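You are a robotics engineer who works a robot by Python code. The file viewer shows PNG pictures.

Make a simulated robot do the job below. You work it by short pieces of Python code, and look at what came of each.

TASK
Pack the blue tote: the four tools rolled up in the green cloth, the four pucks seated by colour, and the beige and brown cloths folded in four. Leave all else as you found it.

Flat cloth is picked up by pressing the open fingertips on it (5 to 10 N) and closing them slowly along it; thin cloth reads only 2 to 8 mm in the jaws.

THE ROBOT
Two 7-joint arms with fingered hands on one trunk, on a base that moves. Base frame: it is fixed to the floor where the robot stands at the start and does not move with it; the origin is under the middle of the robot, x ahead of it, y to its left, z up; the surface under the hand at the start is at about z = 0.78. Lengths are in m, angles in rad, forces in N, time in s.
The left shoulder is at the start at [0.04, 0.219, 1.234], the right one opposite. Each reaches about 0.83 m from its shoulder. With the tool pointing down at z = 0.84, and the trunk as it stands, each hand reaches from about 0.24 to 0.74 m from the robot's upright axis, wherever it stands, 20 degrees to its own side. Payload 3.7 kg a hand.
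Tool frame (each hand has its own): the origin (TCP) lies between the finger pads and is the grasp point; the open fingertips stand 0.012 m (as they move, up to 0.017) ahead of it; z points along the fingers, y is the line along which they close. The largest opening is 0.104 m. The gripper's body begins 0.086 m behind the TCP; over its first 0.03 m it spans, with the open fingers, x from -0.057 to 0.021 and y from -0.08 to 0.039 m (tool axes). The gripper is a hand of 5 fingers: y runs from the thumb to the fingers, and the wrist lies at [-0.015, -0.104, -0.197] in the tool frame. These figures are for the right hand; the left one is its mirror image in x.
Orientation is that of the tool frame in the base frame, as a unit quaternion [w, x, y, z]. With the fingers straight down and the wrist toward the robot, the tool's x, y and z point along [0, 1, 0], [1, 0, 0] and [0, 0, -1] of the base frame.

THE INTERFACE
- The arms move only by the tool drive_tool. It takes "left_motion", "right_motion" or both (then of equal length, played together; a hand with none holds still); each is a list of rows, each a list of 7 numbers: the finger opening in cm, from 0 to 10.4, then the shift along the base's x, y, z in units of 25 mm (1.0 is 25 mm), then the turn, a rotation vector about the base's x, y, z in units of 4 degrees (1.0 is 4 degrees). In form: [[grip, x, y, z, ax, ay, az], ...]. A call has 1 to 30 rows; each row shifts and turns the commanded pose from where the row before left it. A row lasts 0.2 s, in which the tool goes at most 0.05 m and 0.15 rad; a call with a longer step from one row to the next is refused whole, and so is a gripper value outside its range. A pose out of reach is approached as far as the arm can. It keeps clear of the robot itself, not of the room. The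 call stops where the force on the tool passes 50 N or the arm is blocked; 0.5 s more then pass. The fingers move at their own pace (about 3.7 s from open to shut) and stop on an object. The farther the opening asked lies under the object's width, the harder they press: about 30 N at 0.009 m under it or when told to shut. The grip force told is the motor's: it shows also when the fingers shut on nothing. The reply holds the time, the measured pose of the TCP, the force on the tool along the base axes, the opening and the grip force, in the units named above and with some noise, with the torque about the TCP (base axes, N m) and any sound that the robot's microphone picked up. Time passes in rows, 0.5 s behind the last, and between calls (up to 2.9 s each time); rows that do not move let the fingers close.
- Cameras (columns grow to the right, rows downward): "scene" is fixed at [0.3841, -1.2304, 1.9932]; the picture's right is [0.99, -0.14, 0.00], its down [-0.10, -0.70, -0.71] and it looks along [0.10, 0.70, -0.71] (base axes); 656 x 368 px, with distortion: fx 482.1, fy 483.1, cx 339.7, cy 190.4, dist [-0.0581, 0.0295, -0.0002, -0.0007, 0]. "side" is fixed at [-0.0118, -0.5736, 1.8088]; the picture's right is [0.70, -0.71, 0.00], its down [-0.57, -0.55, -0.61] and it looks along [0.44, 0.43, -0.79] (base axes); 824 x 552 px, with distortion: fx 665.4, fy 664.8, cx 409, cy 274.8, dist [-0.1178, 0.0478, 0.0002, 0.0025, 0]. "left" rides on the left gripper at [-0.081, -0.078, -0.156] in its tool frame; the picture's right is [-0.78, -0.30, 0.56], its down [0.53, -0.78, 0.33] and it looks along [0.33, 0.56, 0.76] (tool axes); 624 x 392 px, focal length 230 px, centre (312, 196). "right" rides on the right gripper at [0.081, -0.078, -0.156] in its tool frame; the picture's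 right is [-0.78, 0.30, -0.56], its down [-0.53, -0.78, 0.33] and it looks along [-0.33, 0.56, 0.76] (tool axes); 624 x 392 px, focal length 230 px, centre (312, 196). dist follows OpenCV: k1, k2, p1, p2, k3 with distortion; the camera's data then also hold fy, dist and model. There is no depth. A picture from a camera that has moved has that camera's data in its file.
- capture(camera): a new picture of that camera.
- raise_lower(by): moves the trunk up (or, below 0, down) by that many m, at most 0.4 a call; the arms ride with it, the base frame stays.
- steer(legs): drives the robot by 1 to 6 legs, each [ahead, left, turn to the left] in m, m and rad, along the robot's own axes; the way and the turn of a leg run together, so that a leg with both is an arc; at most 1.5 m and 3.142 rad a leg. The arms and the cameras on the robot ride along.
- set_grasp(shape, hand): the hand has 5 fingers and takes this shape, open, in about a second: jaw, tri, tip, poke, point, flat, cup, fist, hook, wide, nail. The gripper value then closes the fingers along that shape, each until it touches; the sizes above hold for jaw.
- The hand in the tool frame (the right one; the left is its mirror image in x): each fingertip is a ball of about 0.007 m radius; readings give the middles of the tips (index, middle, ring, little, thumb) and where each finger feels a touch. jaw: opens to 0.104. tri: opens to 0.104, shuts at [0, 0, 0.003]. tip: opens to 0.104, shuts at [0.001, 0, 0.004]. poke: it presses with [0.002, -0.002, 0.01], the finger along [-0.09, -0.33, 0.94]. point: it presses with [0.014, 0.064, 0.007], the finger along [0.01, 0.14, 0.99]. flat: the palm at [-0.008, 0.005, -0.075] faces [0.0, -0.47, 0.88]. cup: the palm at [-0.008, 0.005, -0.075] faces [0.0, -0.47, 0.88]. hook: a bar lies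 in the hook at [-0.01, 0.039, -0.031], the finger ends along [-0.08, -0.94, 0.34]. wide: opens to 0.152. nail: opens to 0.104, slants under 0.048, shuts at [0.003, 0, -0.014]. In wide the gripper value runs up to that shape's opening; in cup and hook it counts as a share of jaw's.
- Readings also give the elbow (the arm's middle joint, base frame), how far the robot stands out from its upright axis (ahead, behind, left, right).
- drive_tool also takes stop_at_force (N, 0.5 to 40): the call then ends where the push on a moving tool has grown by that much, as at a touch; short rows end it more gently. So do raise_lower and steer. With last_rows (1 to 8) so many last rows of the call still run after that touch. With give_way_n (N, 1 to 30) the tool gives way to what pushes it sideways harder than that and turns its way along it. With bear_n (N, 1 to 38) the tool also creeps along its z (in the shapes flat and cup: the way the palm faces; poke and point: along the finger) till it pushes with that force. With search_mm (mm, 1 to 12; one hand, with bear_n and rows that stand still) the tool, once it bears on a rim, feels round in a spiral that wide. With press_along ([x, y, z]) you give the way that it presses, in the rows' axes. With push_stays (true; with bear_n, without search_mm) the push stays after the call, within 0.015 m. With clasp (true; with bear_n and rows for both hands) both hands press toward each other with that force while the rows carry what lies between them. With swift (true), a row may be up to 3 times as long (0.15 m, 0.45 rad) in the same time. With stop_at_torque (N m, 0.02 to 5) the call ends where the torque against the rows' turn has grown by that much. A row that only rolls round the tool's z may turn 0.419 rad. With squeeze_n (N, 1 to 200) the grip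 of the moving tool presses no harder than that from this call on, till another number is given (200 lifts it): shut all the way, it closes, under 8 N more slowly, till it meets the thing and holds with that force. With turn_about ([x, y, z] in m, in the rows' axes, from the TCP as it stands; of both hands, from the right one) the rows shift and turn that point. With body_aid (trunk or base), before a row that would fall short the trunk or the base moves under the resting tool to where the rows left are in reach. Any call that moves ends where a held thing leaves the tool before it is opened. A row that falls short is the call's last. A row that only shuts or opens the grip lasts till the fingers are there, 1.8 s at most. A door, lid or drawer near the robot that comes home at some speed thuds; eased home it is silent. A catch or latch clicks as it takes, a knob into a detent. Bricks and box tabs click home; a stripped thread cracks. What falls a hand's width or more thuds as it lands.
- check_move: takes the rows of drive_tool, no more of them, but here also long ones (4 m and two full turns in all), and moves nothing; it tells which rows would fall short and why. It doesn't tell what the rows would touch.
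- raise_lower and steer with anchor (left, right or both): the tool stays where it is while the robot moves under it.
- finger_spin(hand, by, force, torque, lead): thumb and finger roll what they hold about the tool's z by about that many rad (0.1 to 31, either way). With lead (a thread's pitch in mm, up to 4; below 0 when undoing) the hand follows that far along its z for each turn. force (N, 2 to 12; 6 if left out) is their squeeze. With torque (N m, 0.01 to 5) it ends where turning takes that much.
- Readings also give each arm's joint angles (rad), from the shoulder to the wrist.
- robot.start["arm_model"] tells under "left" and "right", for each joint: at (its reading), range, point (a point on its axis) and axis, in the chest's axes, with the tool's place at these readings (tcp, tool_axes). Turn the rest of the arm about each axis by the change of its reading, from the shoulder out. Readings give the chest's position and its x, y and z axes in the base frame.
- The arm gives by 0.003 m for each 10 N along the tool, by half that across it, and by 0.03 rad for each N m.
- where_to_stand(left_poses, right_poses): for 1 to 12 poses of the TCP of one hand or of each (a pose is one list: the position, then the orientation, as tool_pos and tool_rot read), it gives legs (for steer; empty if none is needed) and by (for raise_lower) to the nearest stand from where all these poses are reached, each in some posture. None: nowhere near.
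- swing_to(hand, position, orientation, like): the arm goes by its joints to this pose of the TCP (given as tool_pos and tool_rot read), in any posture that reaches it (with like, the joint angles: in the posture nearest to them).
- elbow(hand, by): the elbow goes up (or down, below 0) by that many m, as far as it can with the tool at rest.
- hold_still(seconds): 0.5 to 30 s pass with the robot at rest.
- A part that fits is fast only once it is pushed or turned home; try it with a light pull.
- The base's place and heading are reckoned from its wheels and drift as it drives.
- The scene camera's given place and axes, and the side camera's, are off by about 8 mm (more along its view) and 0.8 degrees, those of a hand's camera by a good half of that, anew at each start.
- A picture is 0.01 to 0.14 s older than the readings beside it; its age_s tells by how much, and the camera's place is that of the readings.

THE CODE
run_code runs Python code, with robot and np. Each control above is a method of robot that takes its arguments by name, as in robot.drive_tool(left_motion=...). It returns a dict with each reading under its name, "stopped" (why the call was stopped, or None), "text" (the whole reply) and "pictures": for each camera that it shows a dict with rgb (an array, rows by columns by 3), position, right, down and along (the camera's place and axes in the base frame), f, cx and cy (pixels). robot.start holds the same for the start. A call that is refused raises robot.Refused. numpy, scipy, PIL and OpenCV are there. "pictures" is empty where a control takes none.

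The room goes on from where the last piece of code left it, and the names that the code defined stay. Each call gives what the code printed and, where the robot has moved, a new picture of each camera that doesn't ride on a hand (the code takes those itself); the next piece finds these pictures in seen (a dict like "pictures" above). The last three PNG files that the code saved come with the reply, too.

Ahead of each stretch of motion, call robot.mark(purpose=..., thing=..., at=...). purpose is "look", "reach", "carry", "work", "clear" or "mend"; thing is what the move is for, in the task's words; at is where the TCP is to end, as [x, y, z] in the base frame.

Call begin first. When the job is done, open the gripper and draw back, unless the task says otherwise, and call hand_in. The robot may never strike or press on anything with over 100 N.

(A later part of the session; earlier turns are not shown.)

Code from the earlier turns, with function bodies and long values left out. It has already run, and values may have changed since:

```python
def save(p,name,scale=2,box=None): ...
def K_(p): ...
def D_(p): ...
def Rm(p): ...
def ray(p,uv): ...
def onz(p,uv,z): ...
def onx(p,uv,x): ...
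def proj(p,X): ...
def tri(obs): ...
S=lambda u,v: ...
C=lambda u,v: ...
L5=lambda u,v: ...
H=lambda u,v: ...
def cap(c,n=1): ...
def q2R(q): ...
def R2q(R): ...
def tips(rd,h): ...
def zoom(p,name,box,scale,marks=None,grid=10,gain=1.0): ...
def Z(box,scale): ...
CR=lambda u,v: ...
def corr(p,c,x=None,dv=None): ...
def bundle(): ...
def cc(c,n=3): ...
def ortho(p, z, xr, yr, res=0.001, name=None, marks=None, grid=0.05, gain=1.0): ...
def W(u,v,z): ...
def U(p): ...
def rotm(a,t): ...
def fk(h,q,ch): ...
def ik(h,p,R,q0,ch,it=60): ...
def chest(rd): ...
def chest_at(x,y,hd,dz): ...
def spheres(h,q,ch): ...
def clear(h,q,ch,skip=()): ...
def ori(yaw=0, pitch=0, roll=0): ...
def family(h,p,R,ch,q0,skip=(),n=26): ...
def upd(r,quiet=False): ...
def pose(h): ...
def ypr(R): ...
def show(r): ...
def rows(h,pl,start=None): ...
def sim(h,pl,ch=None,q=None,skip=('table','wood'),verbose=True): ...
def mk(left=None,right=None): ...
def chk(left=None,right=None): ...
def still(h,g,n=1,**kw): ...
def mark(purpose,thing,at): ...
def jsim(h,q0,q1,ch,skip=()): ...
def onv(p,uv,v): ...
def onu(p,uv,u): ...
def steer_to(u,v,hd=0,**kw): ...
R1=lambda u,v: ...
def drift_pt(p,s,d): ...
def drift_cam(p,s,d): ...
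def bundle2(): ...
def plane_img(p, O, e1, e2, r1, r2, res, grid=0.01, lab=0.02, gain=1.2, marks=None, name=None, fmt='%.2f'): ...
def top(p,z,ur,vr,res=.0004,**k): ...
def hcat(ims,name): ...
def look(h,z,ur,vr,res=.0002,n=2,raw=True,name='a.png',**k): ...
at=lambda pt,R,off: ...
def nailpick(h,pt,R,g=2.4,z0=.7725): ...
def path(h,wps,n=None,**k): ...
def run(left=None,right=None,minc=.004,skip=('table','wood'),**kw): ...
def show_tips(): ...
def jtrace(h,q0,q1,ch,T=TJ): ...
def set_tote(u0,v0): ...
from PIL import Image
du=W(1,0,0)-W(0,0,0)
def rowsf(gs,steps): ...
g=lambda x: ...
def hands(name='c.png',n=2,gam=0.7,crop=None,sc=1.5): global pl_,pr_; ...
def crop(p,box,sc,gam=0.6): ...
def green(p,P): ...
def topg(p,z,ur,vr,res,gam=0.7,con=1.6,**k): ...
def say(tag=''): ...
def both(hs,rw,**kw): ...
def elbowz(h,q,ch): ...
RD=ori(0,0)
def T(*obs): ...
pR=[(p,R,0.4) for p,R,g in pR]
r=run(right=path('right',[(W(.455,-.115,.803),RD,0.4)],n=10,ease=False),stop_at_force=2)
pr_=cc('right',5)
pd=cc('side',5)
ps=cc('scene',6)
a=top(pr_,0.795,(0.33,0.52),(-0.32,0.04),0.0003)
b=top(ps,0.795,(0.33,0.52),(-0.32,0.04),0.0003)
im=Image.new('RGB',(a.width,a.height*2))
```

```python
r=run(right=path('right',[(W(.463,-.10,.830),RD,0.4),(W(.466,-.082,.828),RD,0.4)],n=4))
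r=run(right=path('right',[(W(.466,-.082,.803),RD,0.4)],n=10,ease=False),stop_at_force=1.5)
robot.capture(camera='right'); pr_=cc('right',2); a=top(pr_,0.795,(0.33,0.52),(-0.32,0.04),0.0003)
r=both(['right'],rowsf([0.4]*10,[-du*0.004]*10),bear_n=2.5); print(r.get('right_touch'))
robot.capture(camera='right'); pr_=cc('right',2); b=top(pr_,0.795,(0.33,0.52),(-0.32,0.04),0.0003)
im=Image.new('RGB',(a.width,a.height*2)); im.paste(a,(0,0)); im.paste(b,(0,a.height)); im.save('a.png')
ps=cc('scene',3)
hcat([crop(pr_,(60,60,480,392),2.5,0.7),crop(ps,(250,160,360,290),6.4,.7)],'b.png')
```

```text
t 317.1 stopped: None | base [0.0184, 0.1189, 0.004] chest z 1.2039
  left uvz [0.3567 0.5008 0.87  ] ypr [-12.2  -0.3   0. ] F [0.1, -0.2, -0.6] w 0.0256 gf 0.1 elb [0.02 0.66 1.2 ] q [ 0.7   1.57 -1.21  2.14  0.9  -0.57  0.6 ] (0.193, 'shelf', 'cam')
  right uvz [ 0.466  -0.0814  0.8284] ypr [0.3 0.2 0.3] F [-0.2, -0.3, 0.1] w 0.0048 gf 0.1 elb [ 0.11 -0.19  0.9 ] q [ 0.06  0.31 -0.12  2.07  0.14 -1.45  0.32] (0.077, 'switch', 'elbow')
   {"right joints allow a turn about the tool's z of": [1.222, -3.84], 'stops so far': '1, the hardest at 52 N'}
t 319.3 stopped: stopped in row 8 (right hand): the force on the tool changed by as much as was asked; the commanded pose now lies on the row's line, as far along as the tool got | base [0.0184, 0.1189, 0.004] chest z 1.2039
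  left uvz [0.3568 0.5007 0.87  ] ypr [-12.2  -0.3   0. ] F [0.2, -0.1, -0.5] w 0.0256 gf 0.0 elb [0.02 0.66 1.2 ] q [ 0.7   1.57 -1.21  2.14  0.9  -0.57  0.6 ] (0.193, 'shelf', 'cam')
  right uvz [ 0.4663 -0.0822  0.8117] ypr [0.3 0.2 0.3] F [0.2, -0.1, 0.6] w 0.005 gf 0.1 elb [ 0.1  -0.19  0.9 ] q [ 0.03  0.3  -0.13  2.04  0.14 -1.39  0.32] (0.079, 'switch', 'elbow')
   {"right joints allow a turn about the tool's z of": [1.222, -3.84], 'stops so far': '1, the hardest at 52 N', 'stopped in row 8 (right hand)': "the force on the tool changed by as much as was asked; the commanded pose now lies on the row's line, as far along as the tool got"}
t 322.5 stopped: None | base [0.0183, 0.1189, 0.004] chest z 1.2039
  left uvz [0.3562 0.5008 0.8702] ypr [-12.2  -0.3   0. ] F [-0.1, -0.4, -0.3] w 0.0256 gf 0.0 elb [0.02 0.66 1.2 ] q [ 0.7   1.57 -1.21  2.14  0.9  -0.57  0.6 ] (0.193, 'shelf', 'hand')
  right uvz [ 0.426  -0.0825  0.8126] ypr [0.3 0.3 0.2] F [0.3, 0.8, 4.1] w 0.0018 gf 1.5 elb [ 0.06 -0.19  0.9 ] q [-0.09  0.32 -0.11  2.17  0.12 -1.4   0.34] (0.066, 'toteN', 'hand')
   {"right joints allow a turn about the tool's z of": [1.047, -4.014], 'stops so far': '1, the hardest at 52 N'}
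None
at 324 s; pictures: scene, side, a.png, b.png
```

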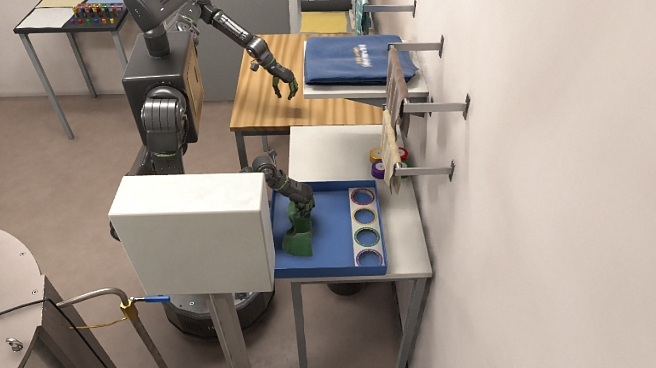

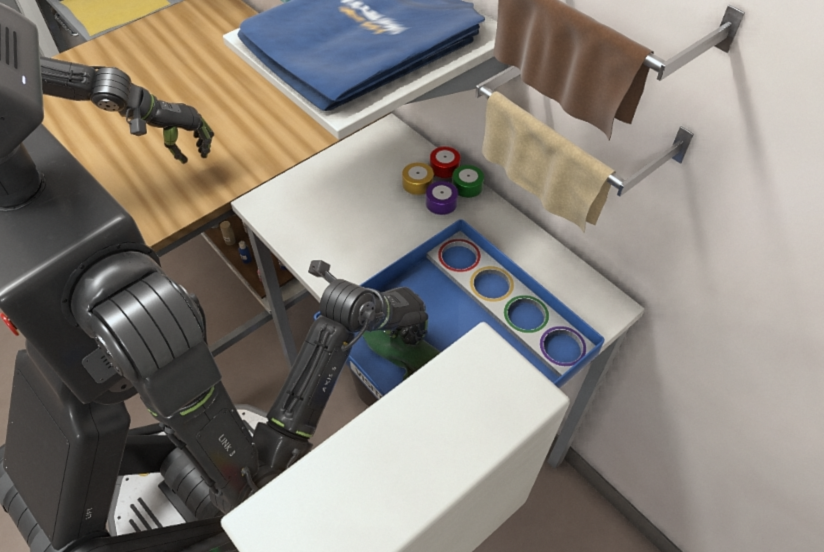

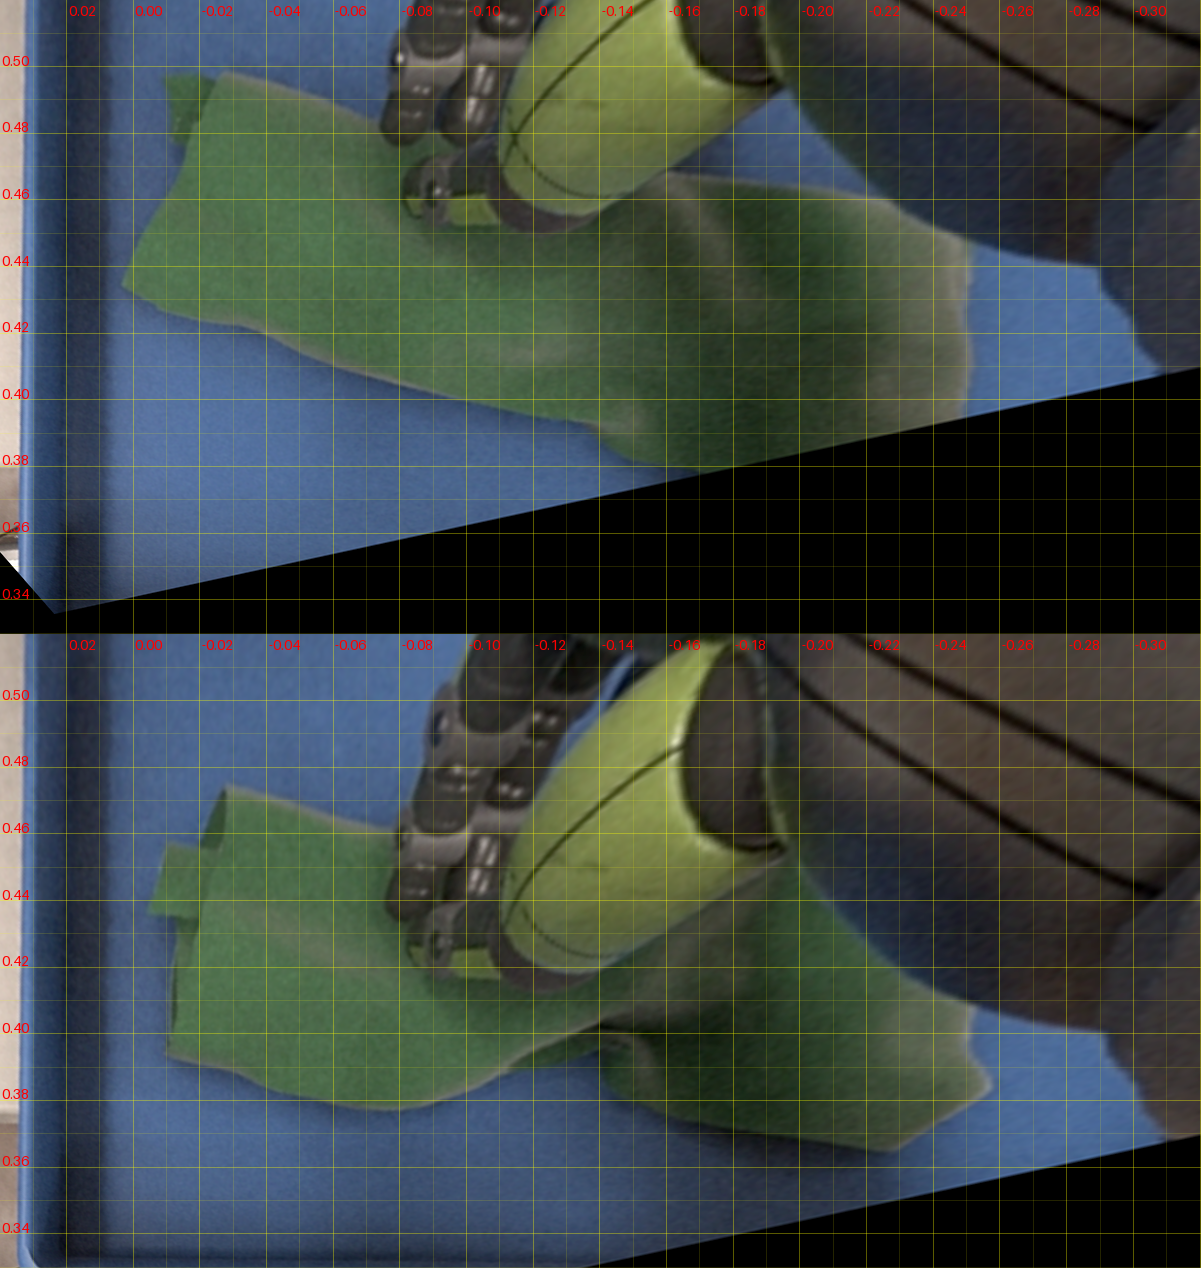

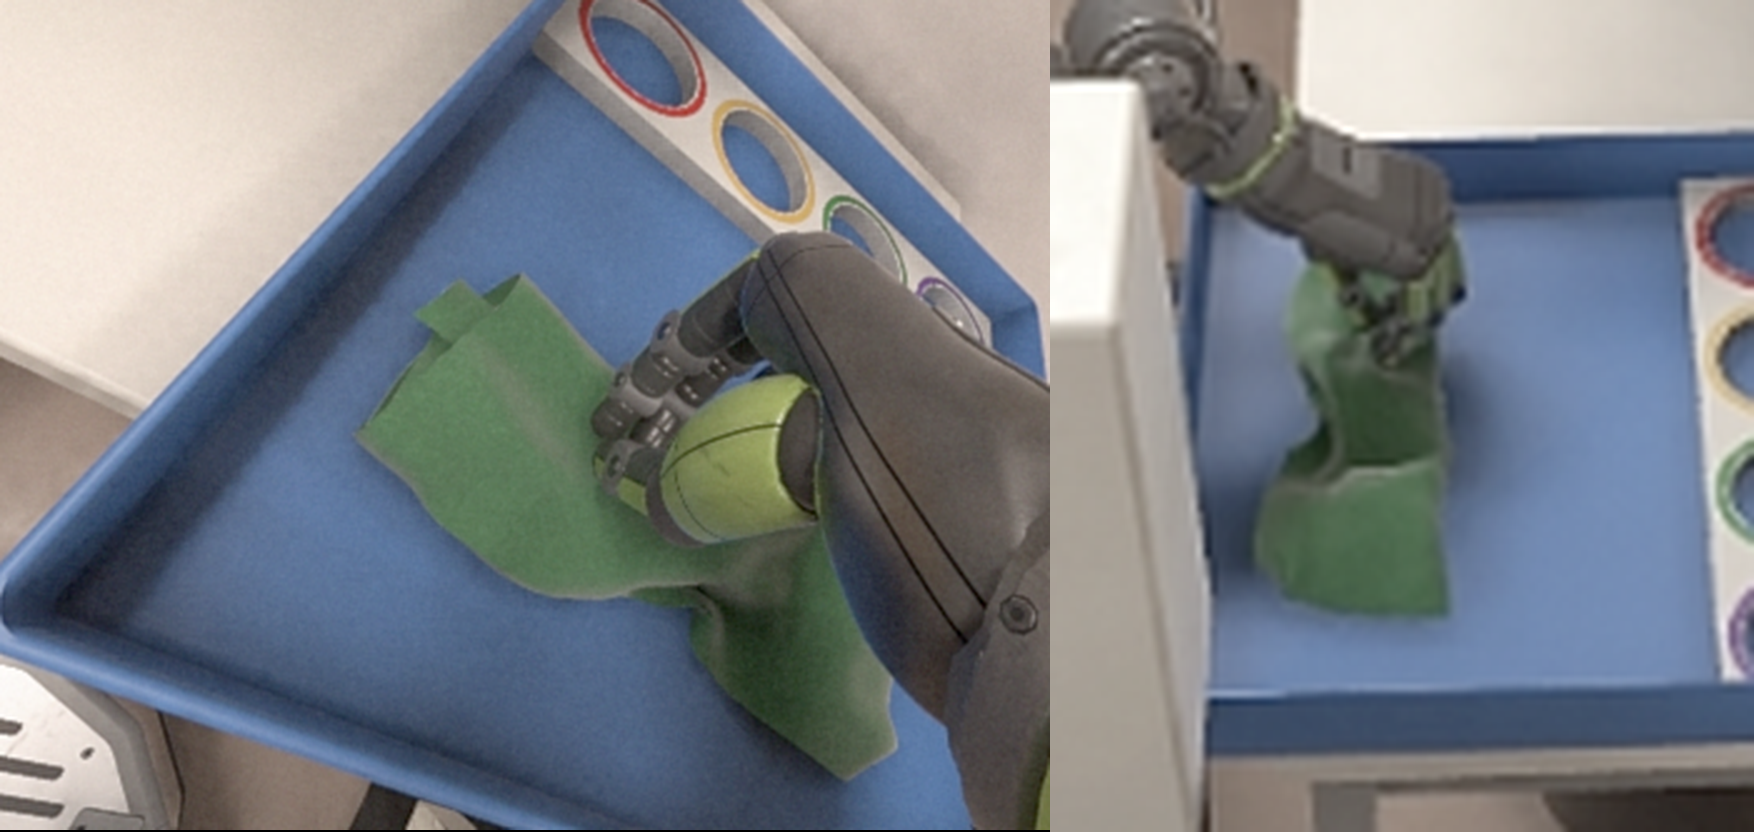

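```python
mark('work','tools rolled in the green cloth (wind the tail on)',W(.50,-.09,.812))
dv=W(0,1,0)-W(0,0,0)
r=both(['right'],rowsf([0.4]*16,[du*0.0045]*16),bear_n=2.5); print(r.get('right_touch'))
robot.capture(camera='right'); pr_=cc('right',2); b=top(pr_,0.795,(0.35,0.56),(-0.32,0.04),0.0003,name='a.png')
ps=cc('scene',3); pd=cc('side',3)
hcat([crop(pr_,(60,60,480,392),2,0.7),crop(ps,(260,170,360,280),5,.7),crop(pd,(350,260,490,390),4.2,.7)],'b.png')
```

```text
t 327.4 stopped: None | base [0.0184, 0.1189, 0.004] chest z 1.2039
  left uvz [0.3569 0.5007 0.87  ] ypr [-12.2  -0.3   0.1] F [0.2, -0.1, -0.3] w 0.0256 gf 0.1 elb [0.02 0.66 1.2 ] q [ 0.7   1.57 -1.21  2.14  0.9  -0.57  0.6 ] (0.193, 'shelf', 'cam')
  right uvz [ 0.4987 -0.082   0.8108] ypr [0.4 0.1 0.2] F [0.2, 0.4, 0.1] w 0.0052 gf 0.0 elb [ 0.13 -0.18  0.9 ] q [ 0.13  0.3  -0.14  1.92  0.15 -1.37  0.3 ] (0.073, 'switch', 'elbow')
   {"right joints allow a turn about the tool's z of": [1.222, -3.665], 'stops so far': '1, the hardest at 52 N'}
None
at 328 s; pictures: scene, side, a.png, b.png
```

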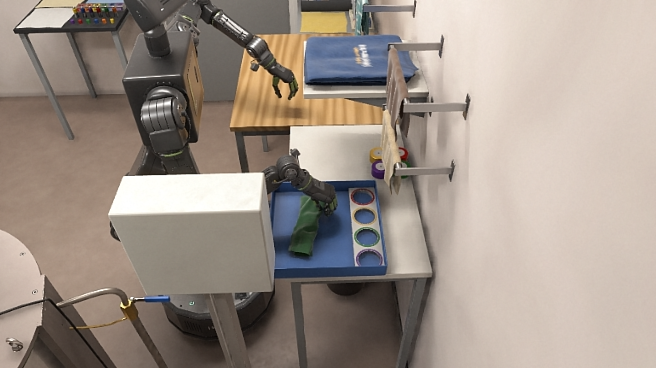

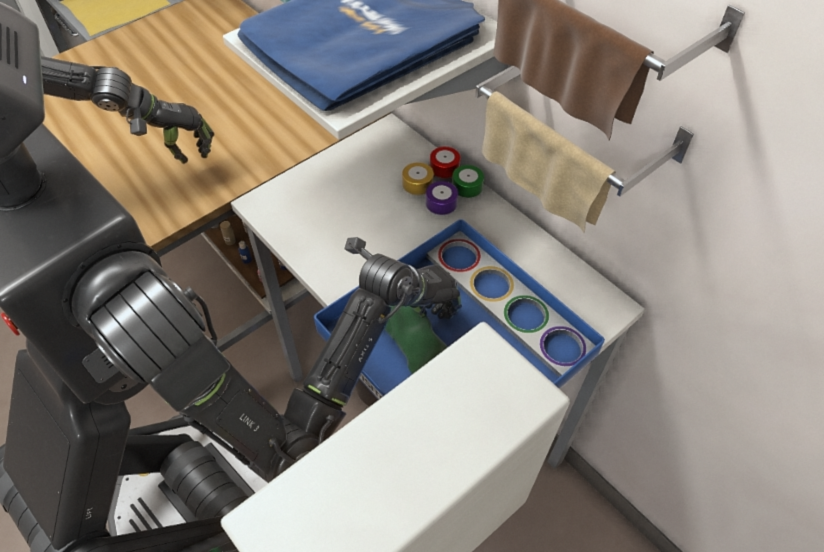

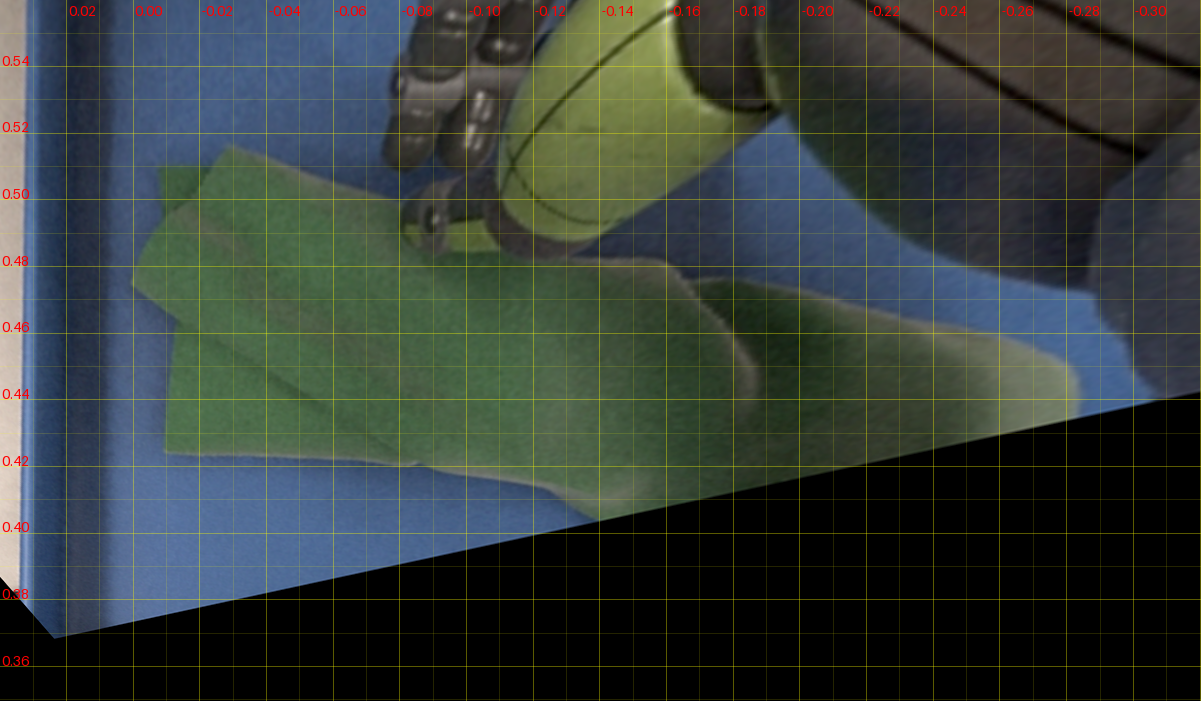

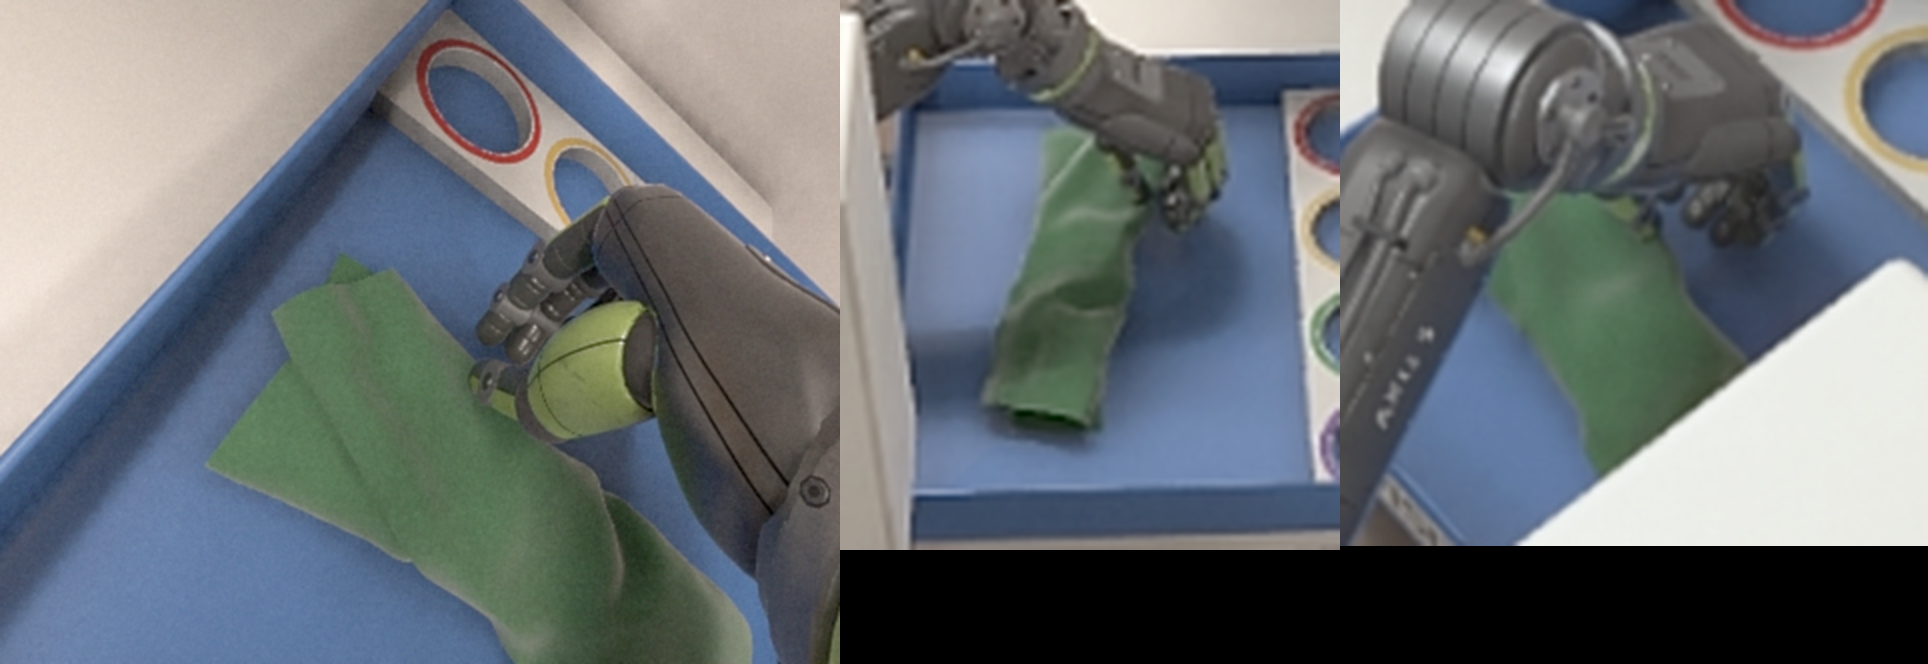

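```python
Ry=ori(-20,0)
pR=path('right',[(W(.495,-.095,.835),ori(-4,0),0.4),(W(.46,-.16,.848),ori(-14,0),0.4),(W(.425,-.195,.842),Ry,0.4)],n=10)
chk(None,pR)
r=run(right=pR)
robot.capture(camera='right'); pr_=cc('right',4); ps=cc('scene',5)
a=top(pr_,0.797,(0.34,0.54),(-0.33,0.03),0.0003)
b=top(ps,0.797,(0.34,0.54),(-0.33,0.03),0.0003)
im=Image.new('RGB',(a.width,a.height*2)); im.paste(a,(0,0)); im.paste(b,(0,a.height)); im.save('a.png')
crop(pr_,(60,60,480,392),3,0.7).save('b.png')
```

```text
sim right 10 rows worst (0.052, 'switch', 'elbow', 5) ikerr 0.0000 elbow [ 0.06 -0.21  0.91] q [-0.1   0.36  0.16  2.18  0.13 -1.51  0.44]
 check: ['every row is in reach']
t 330.3 stopped: None | base [0.0184, 0.1189, 0.004] chest z 1.2042
  left uvz [0.3565 0.5004 0.8702] ypr [-12.2  -0.3   0.1] F [0.2, -0.2, -0.3] w 0.0256 gf 0.1 elb [0.02 0.66 1.2 ] q [ 0.7   1.57 -1.21  2.14  0.9  -0.57  0.6 ] (0.193, 'shelf', 'hand')
  right uvz [ 0.4242 -0.1952  0.8422] ypr [-20.    0.1  -0.1] F [0.1, -0.2, -0.1] w 0.005 gf 0.0 elb [ 0.06 -0.21  0.91] q [-0.11  0.35  0.16  2.2   0.12 -1.52  0.44] (0.055, 'wbox', 'upper')
   {"right joints allow a turn about the tool's z of": [1.396, -4.189], 'stops so far': '1, the hardest at 52 N'}
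at 330 s; pictures: scene, side, a.png, b.png
```

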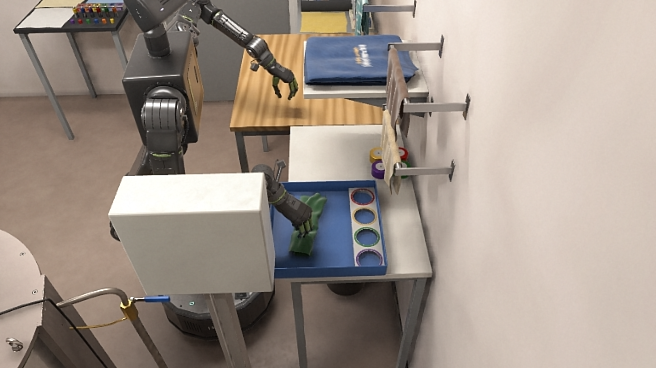

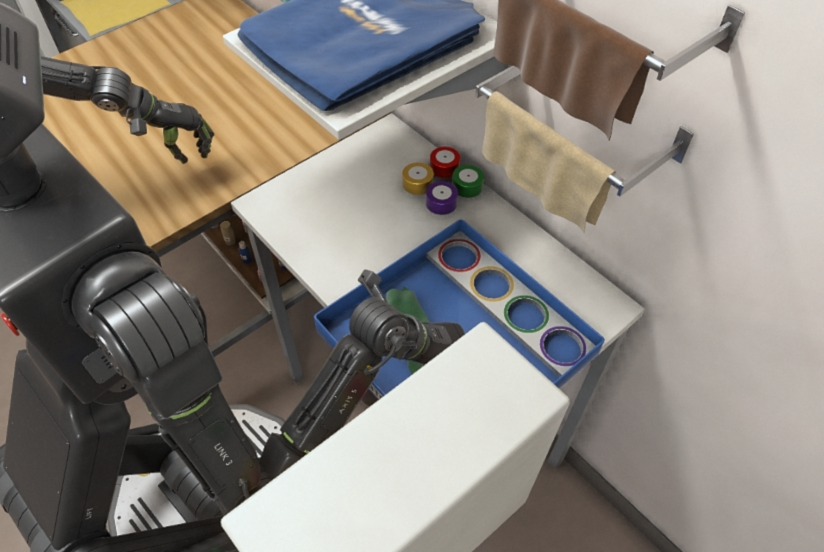

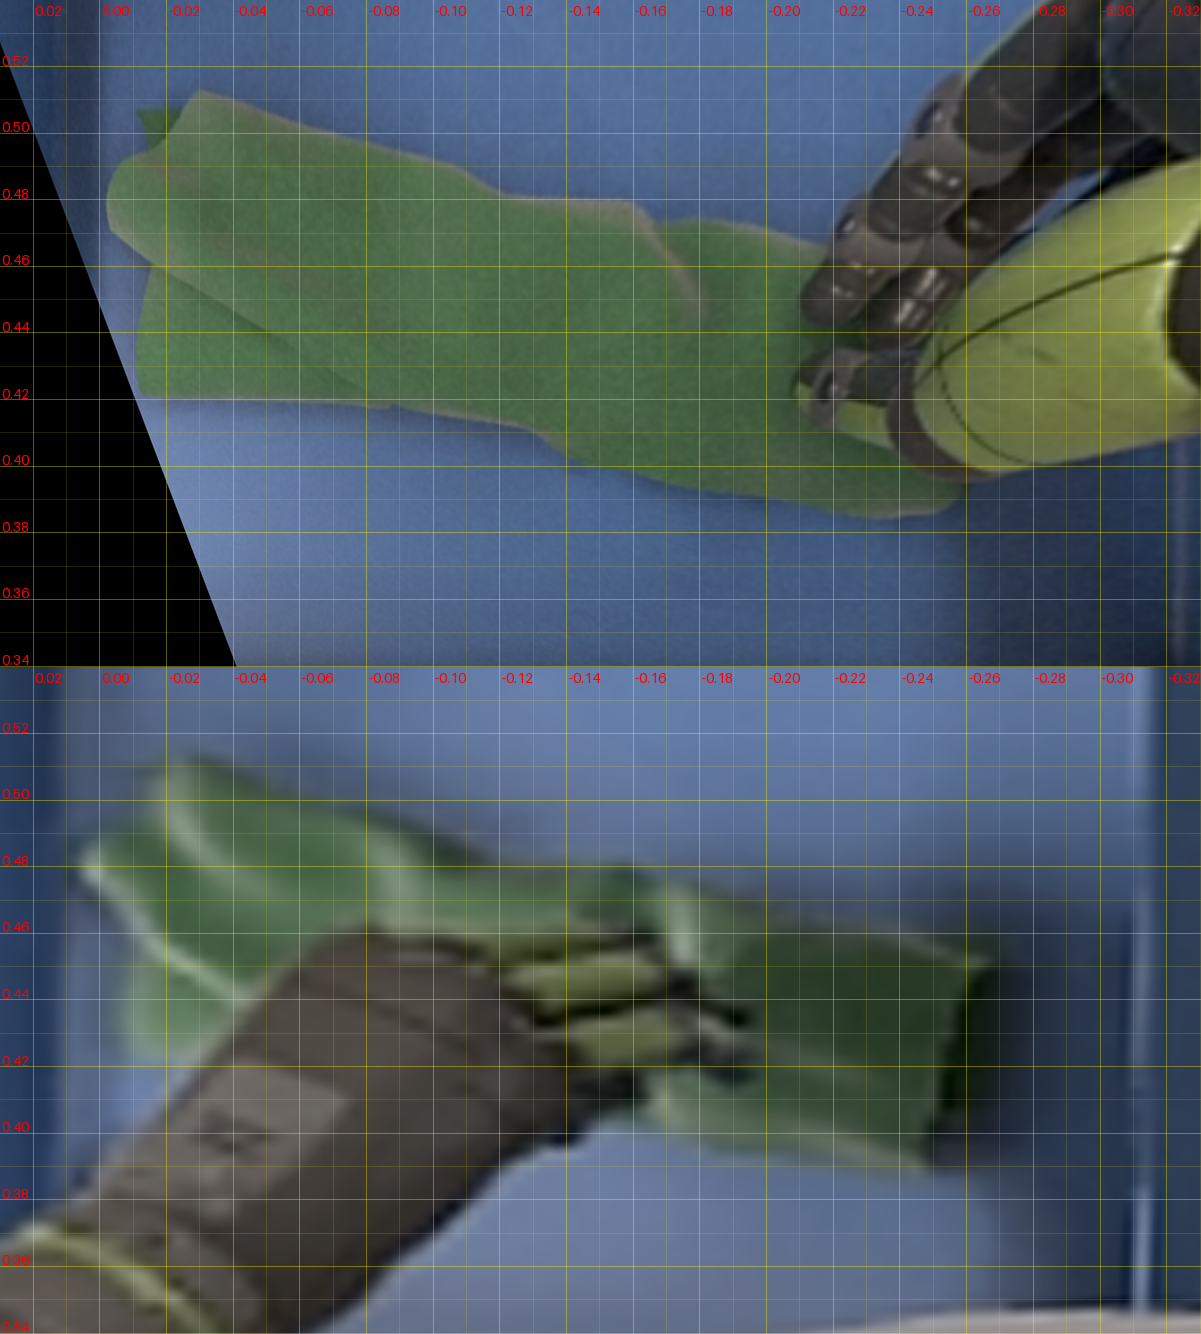

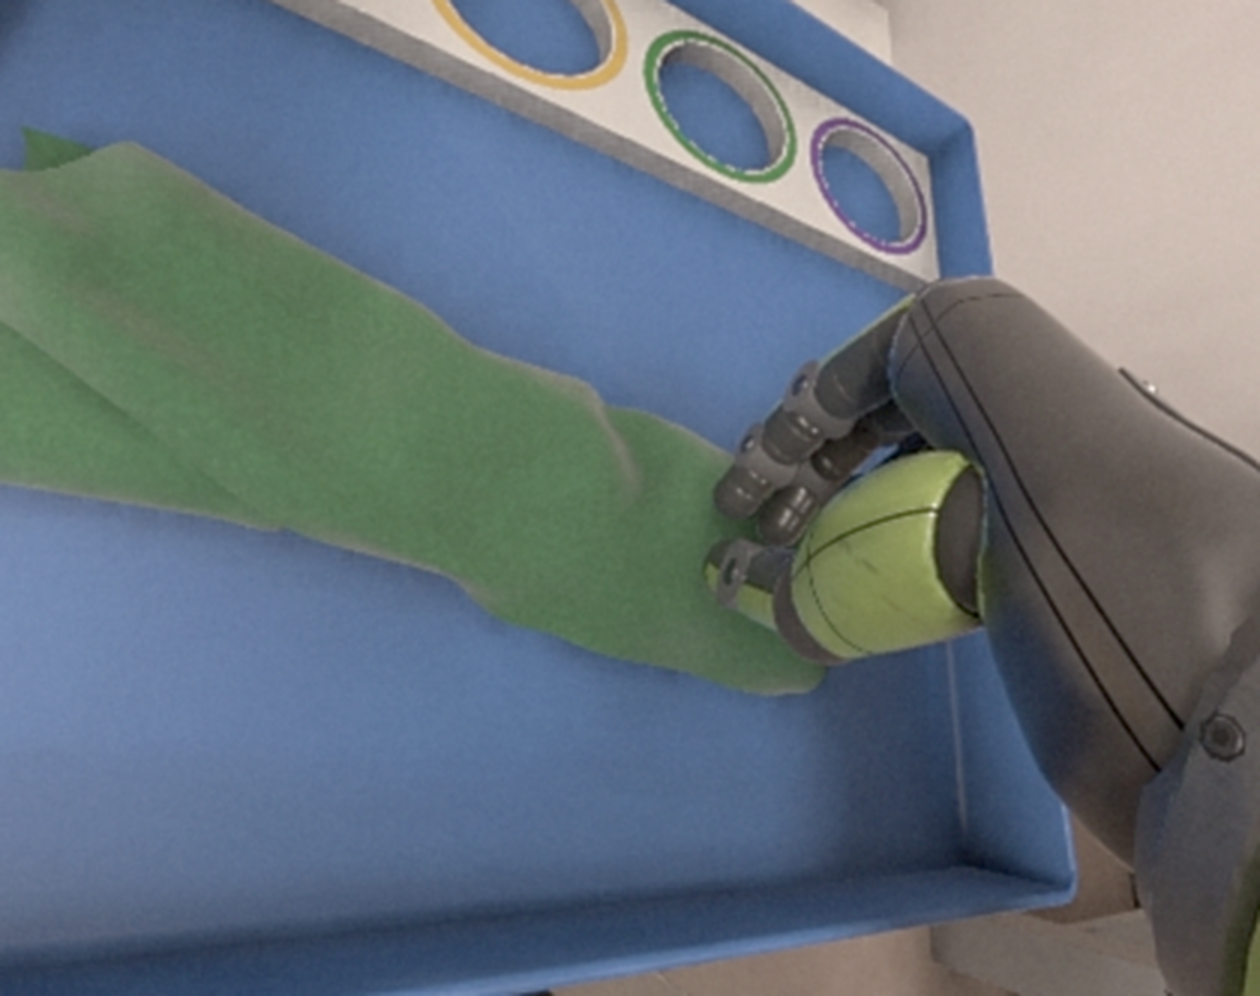

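```python
pR=path('right',[(W(.428,-.178,.826),ori(-15,0),0.8)],n=4); pR=[(p,R,0.8) for p,R,g in pR]
r=run(right=pR)
r=run(right=path('right',[(W(.428,-.178,.806),ori(-15,0),0.8)],n=8,ease=False),stop_at_force=1.5)
print(r.get('right_touch'))
robot.capture(camera='right'); pr_=cc('right',2); a=top(pr_,0.797,(0.34,0.54),(-0.33,0.03),0.0003,name='a.png')
```

```text
t 331.3 stopped: None | base [0.0184, 0.1189, 0.004] chest z 1.2042
  left uvz [0.3565 0.5004 0.8702] ypr [-12.2  -0.3   0.1] F [0.1, -0.2, -0.1] w 0.0256 gf 0.0 elb [0.02 0.66 1.2 ] q [ 0.7   1.57 -1.21  2.14  0.9  -0.57  0.6 ] (0.193, 'shelf', 'cam')
  right uvz [ 0.4285 -0.1774  0.8267] ypr [-15.1  -0.2  -0. ] F [-0.2, 0.0, 0.0] w 0.0084 gf 0.1 elb [ 0.06 -0.21  0.91] q [-0.12  0.35  0.12  2.16  0.14 -1.46  0.4 ] (0.057, 'wbox', 'upper')
   {"right joints allow a turn about the tool's z of": [1.571, -4.014], 'stops so far': '1, the hardest at 52 N'}
t 333.4 stopped: stopped in row 8 (right hand): the force on the tool changed by as much as was asked; the commanded pose now lies on the row's line, as far along as the tool got | base [0.0184, 0.1189, 0.004] chest z 1.2042
  left uvz [0.3564 0.5004 0.8702] ypr [-12.2  -0.3   0.1] F [0.0, -0.2, -0.1] w 0.0256 gf 0.0 elb [0.02 0.66 1.2 ] q [ 0.7   1.57 -1.21  2.14  0.9  -0.57  0.6 ] (0.193, 'shelf', 'hand')
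  right uvz [ 0.4281 -0.1784  0.8119] ypr [-15.1  -0.1   0.1] F [0.6, 0.2, 0.9] w 0.0086 gf 0.0 elb [ 0.05 -0.21  0.91] q [-0.14  0.34  0.12  2.13  0.13 -1.4   0.4 ] (0.059, 'wbox', 'upper')
   {"right joints allow a turn about the tool's z of": [1.571, -4.014], 'stops so far': '1, the hardest at 52 N', 'stopped in row 8 (right hand)': "the force on the tool changed by as much as was asked; the commanded pose now lies on the row's line, as far along as the tool got"}
None
at 334 s; pictures: scene, side, a.png
```

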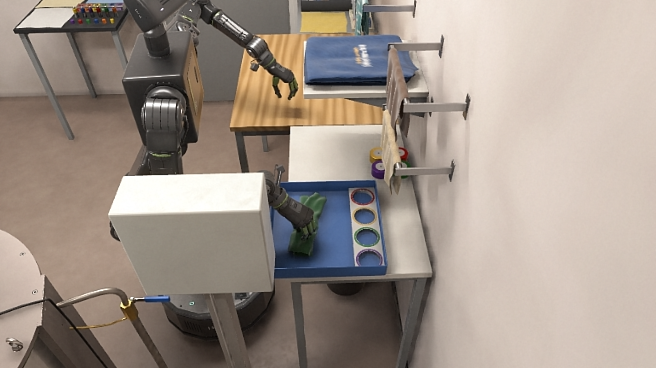

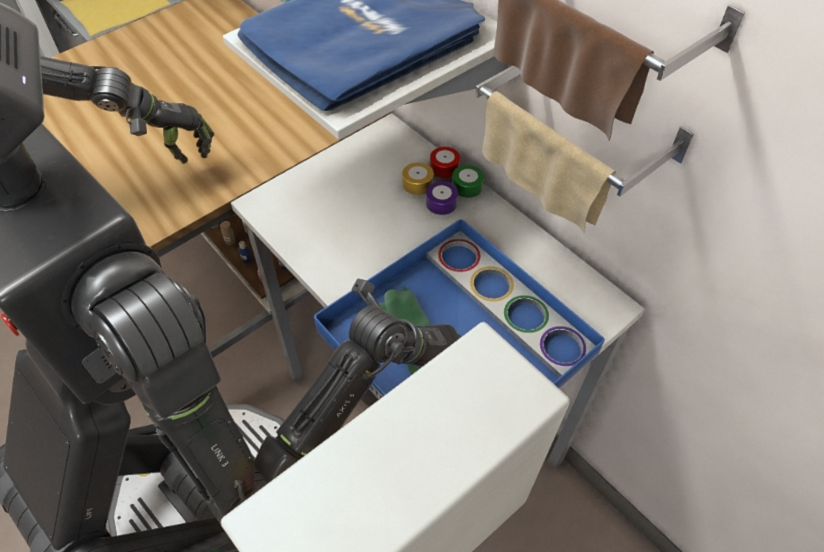

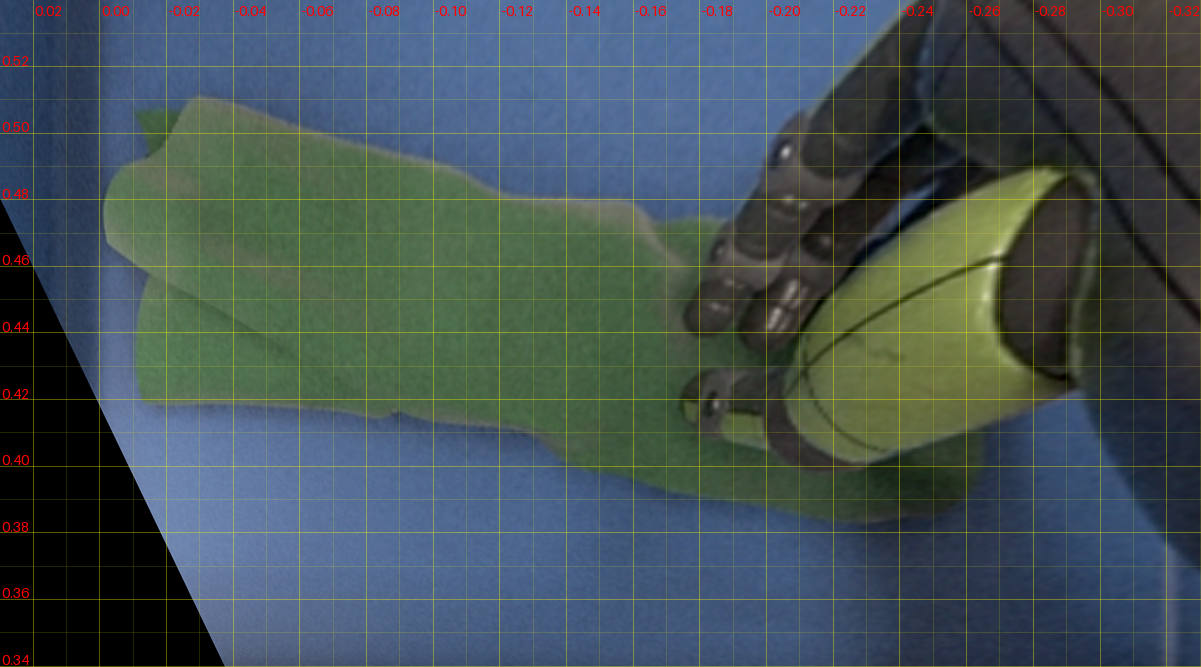

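```python
pR=path('right',[(W(.432,-.179,.809),ori(-15,0),0.8),(W(.49,-.186,.809),ori(-15,0),0.8)],n=14,ease=False)
r=run(right=pR,stop_at_force=10)
robot.capture(camera='right'); pr_=cc('right',2); ps=cc('scene',4)
a=top(pr_,0.797,(0.36,0.56),(-0.33,0.03),0.0003)
b=top(ps,0.797,(0.36,0.56),(-0.33,0.03),0.0003)
im=Image.new('RGB',(a.width,a.height*2)); im.paste(a,(0,0)); im.paste(b,(0,a.height)); im.save('a.png')
hcat([crop(pr_,(60,60,480,392),2.5,0.7),crop(ps,(260,170,360,280),7.5,.7)],'b.png')
```

```text
t 339.8 stopped: None | base [0.0183, 0.1189, 0.004] chest z 1.204
  left uvz [0.3559 0.5008 0.8702] ypr [-12.2  -0.3   0.1] F [0.1, -0.2, 0.1] w 0.0256 gf 0.0 elb [0.02 0.66 1.2 ] q [ 0.7   1.57 -1.21  2.14  0.9  -0.57  0.6 ] (0.193, 'shelf', 'hand')
  right uvz [ 0.4884 -0.1849  0.8123] ypr [-15.1  -0.1   0.1] F [-2.9, 0.2, 7.6] w 0.008 gf 0.1 elb [ 0.11 -0.2   0.91] q [ 0.06  0.35  0.07  1.92  0.14 -1.38  0.37] (0.04, 'switch', 'elbow')
   {"right joints allow a turn about the tool's z of": [3.316, -3.665], 'stops so far': '1, the hardest at 52 N'}
at 340 s; pictures: scene, side, a.png, b.png
```

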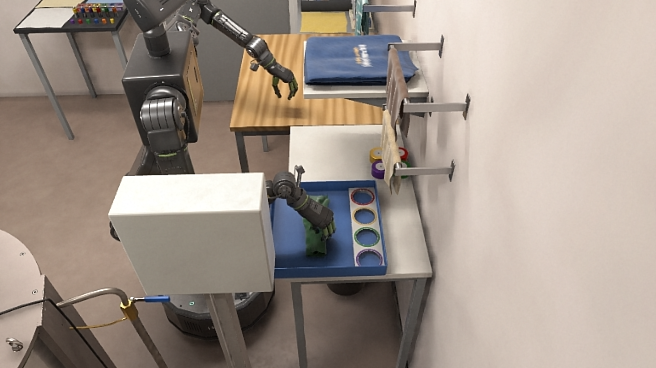

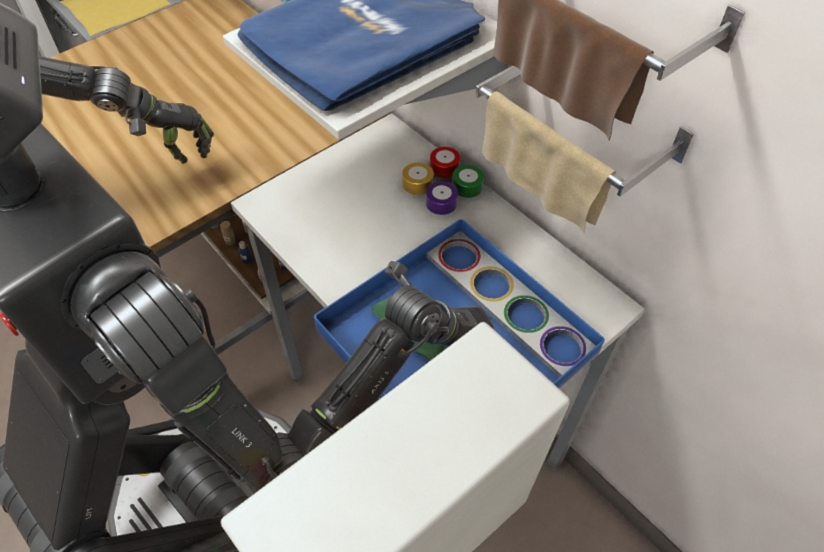

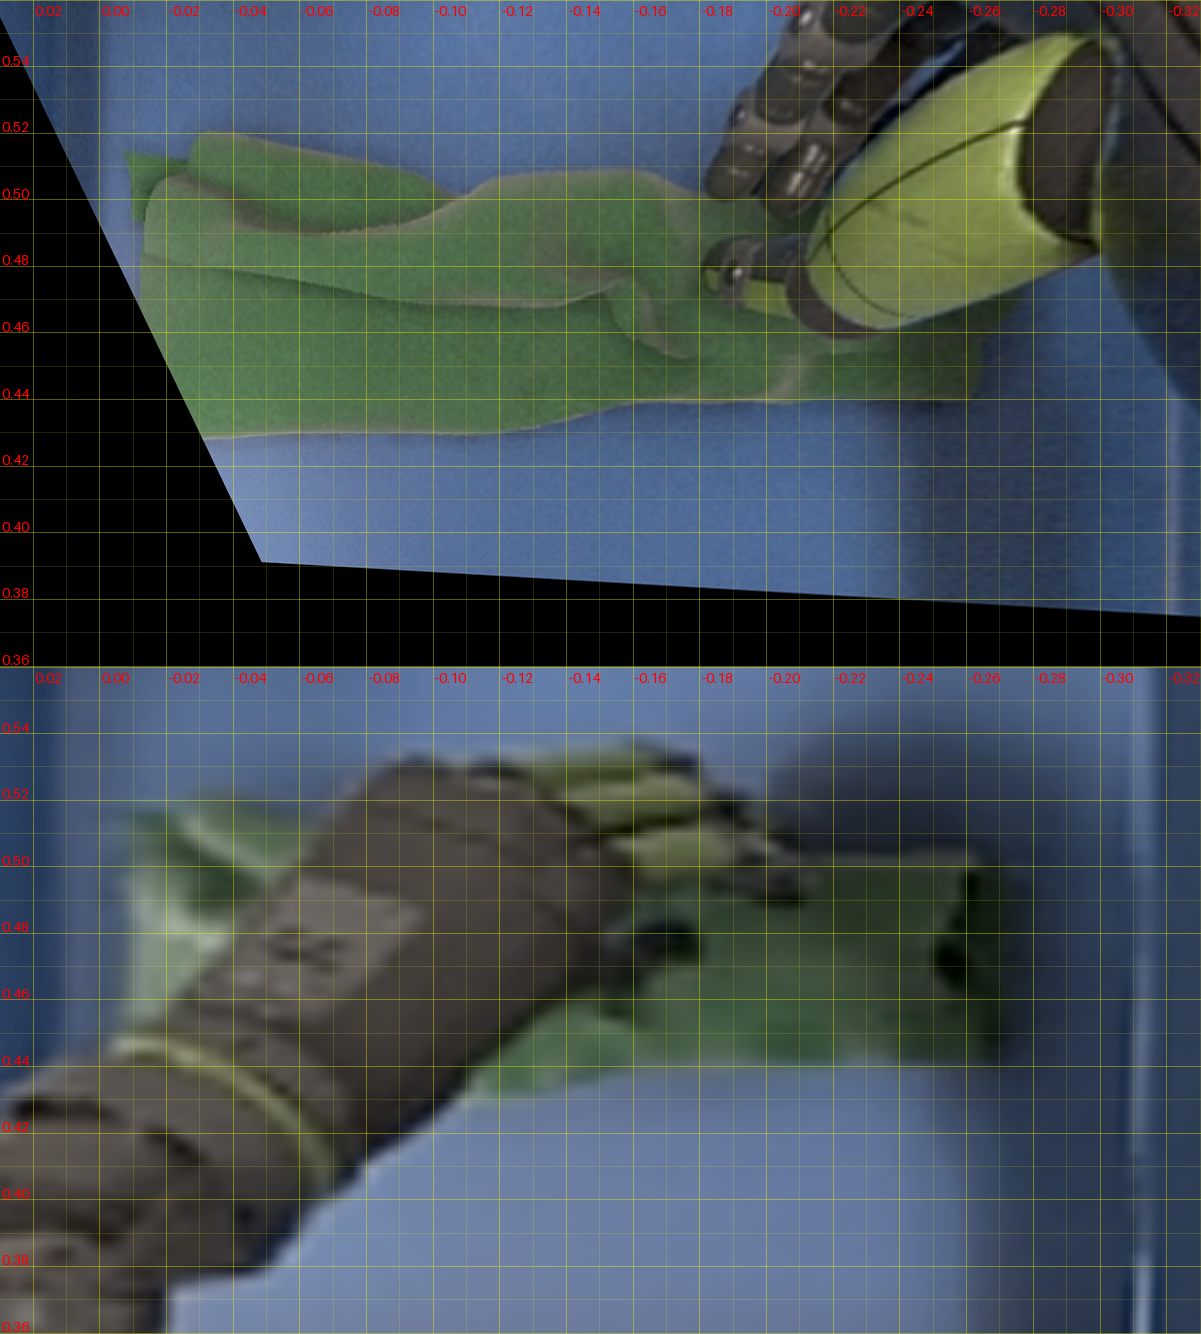

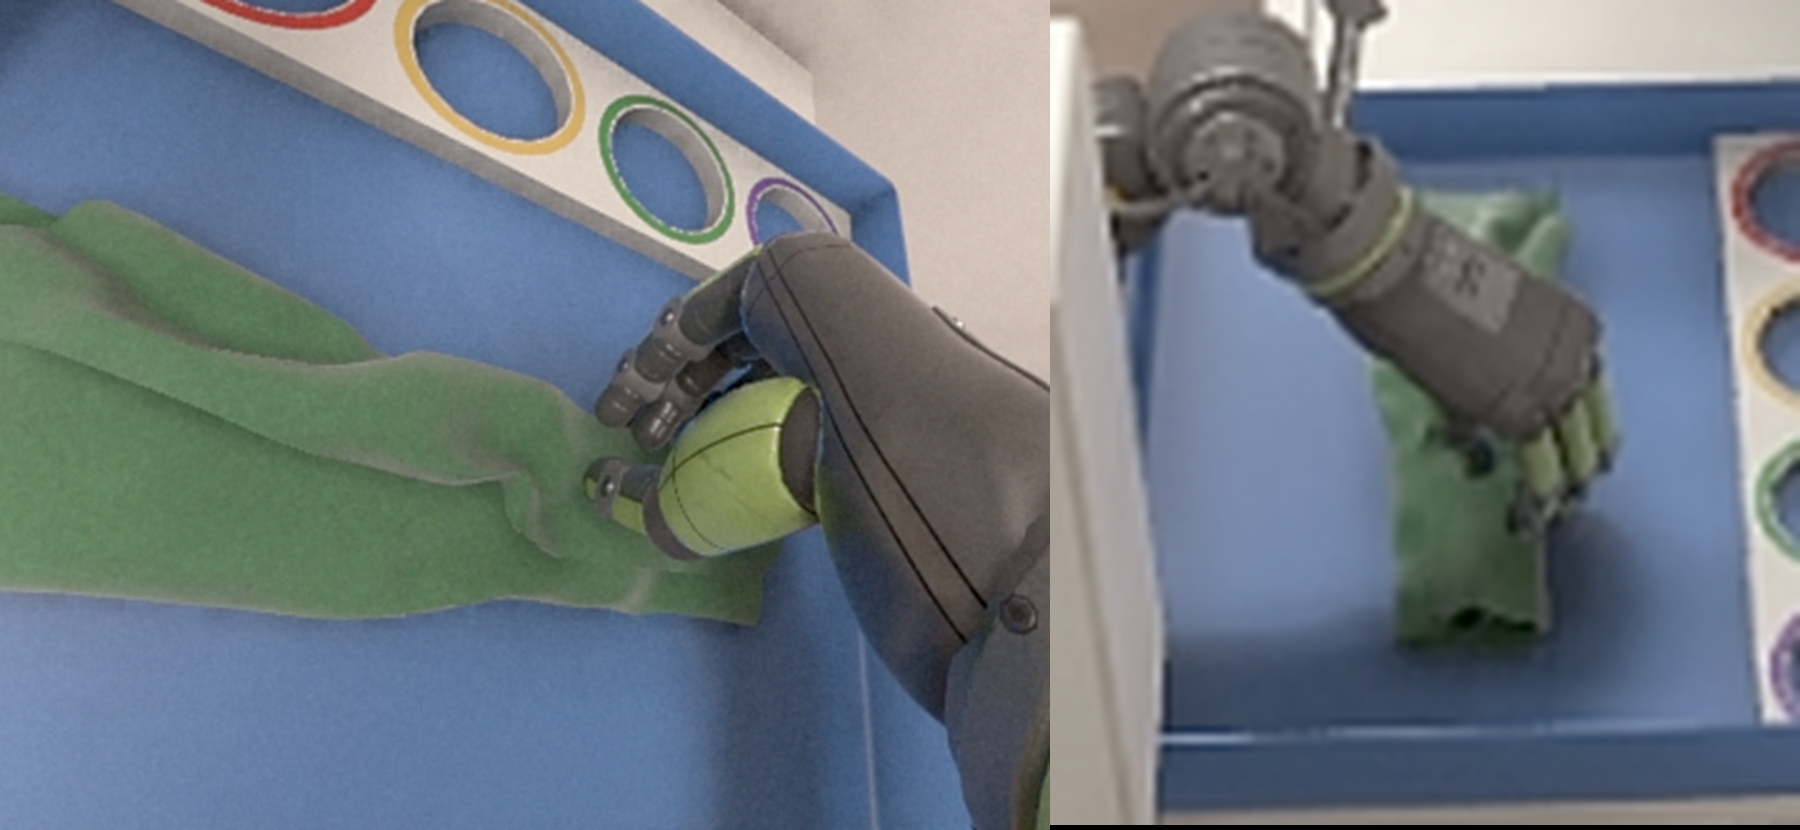

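```python
mark('mend','tools rolled in the green cloth (draw it together)',W(.472,-.105,.799))
pR=path('right',[(W(.487,-.182,.835),ori(-13,0),9.2),(W(.476,-.13,.846),ori(-4,0),9.2),(W(.472,-.105,.838),RD,9.2)],n=15); pR=[(p,R,9.2) for p,R,g in pR]
r=run(right=pR)
robot.capture(camera='right'); pr_=cc('right',3); a=top(pr_,0.797,(0.36,0.56),(-0.33,0.03),0.0003,name='a.png')
crop(pr_,(60,60,480,392),3,0.7).save('b.png')
```

```text
t 343.1 stopped: None | base [0.0184, 0.1189, 0.004] chest z 1.2042
  left uvz [0.3568 0.5004 0.8702] ypr [-12.2  -0.3   0.1] F [0.2, -0.1, -0.2] w 0.0256 gf 0.1 elb [0.02 0.66 1.2 ] q [ 0.7   1.57 -1.21  2.14  0.9  -0.57  0.6 ] (0.193, 'shelf', 'cam')
  right uvz [ 0.4735 -0.1058  0.8349] ypr [-0.2  0.  -0.3] F [0.2, 0.2, -0.2] w 0.0928 gf 0.1 elb [ 0.11 -0.2   0.91] q [ 0.07  0.34 -0.07  2.06  0.2  -1.46  0.28] (0.061, 'switch', 'elbow')
   {"right joints allow a turn about the tool's z of": [1.571, -3.84], 'stops so far': '1, the hardest at 52 N'}
at 343 s; pictures: scene, side, a.png, b.png
```

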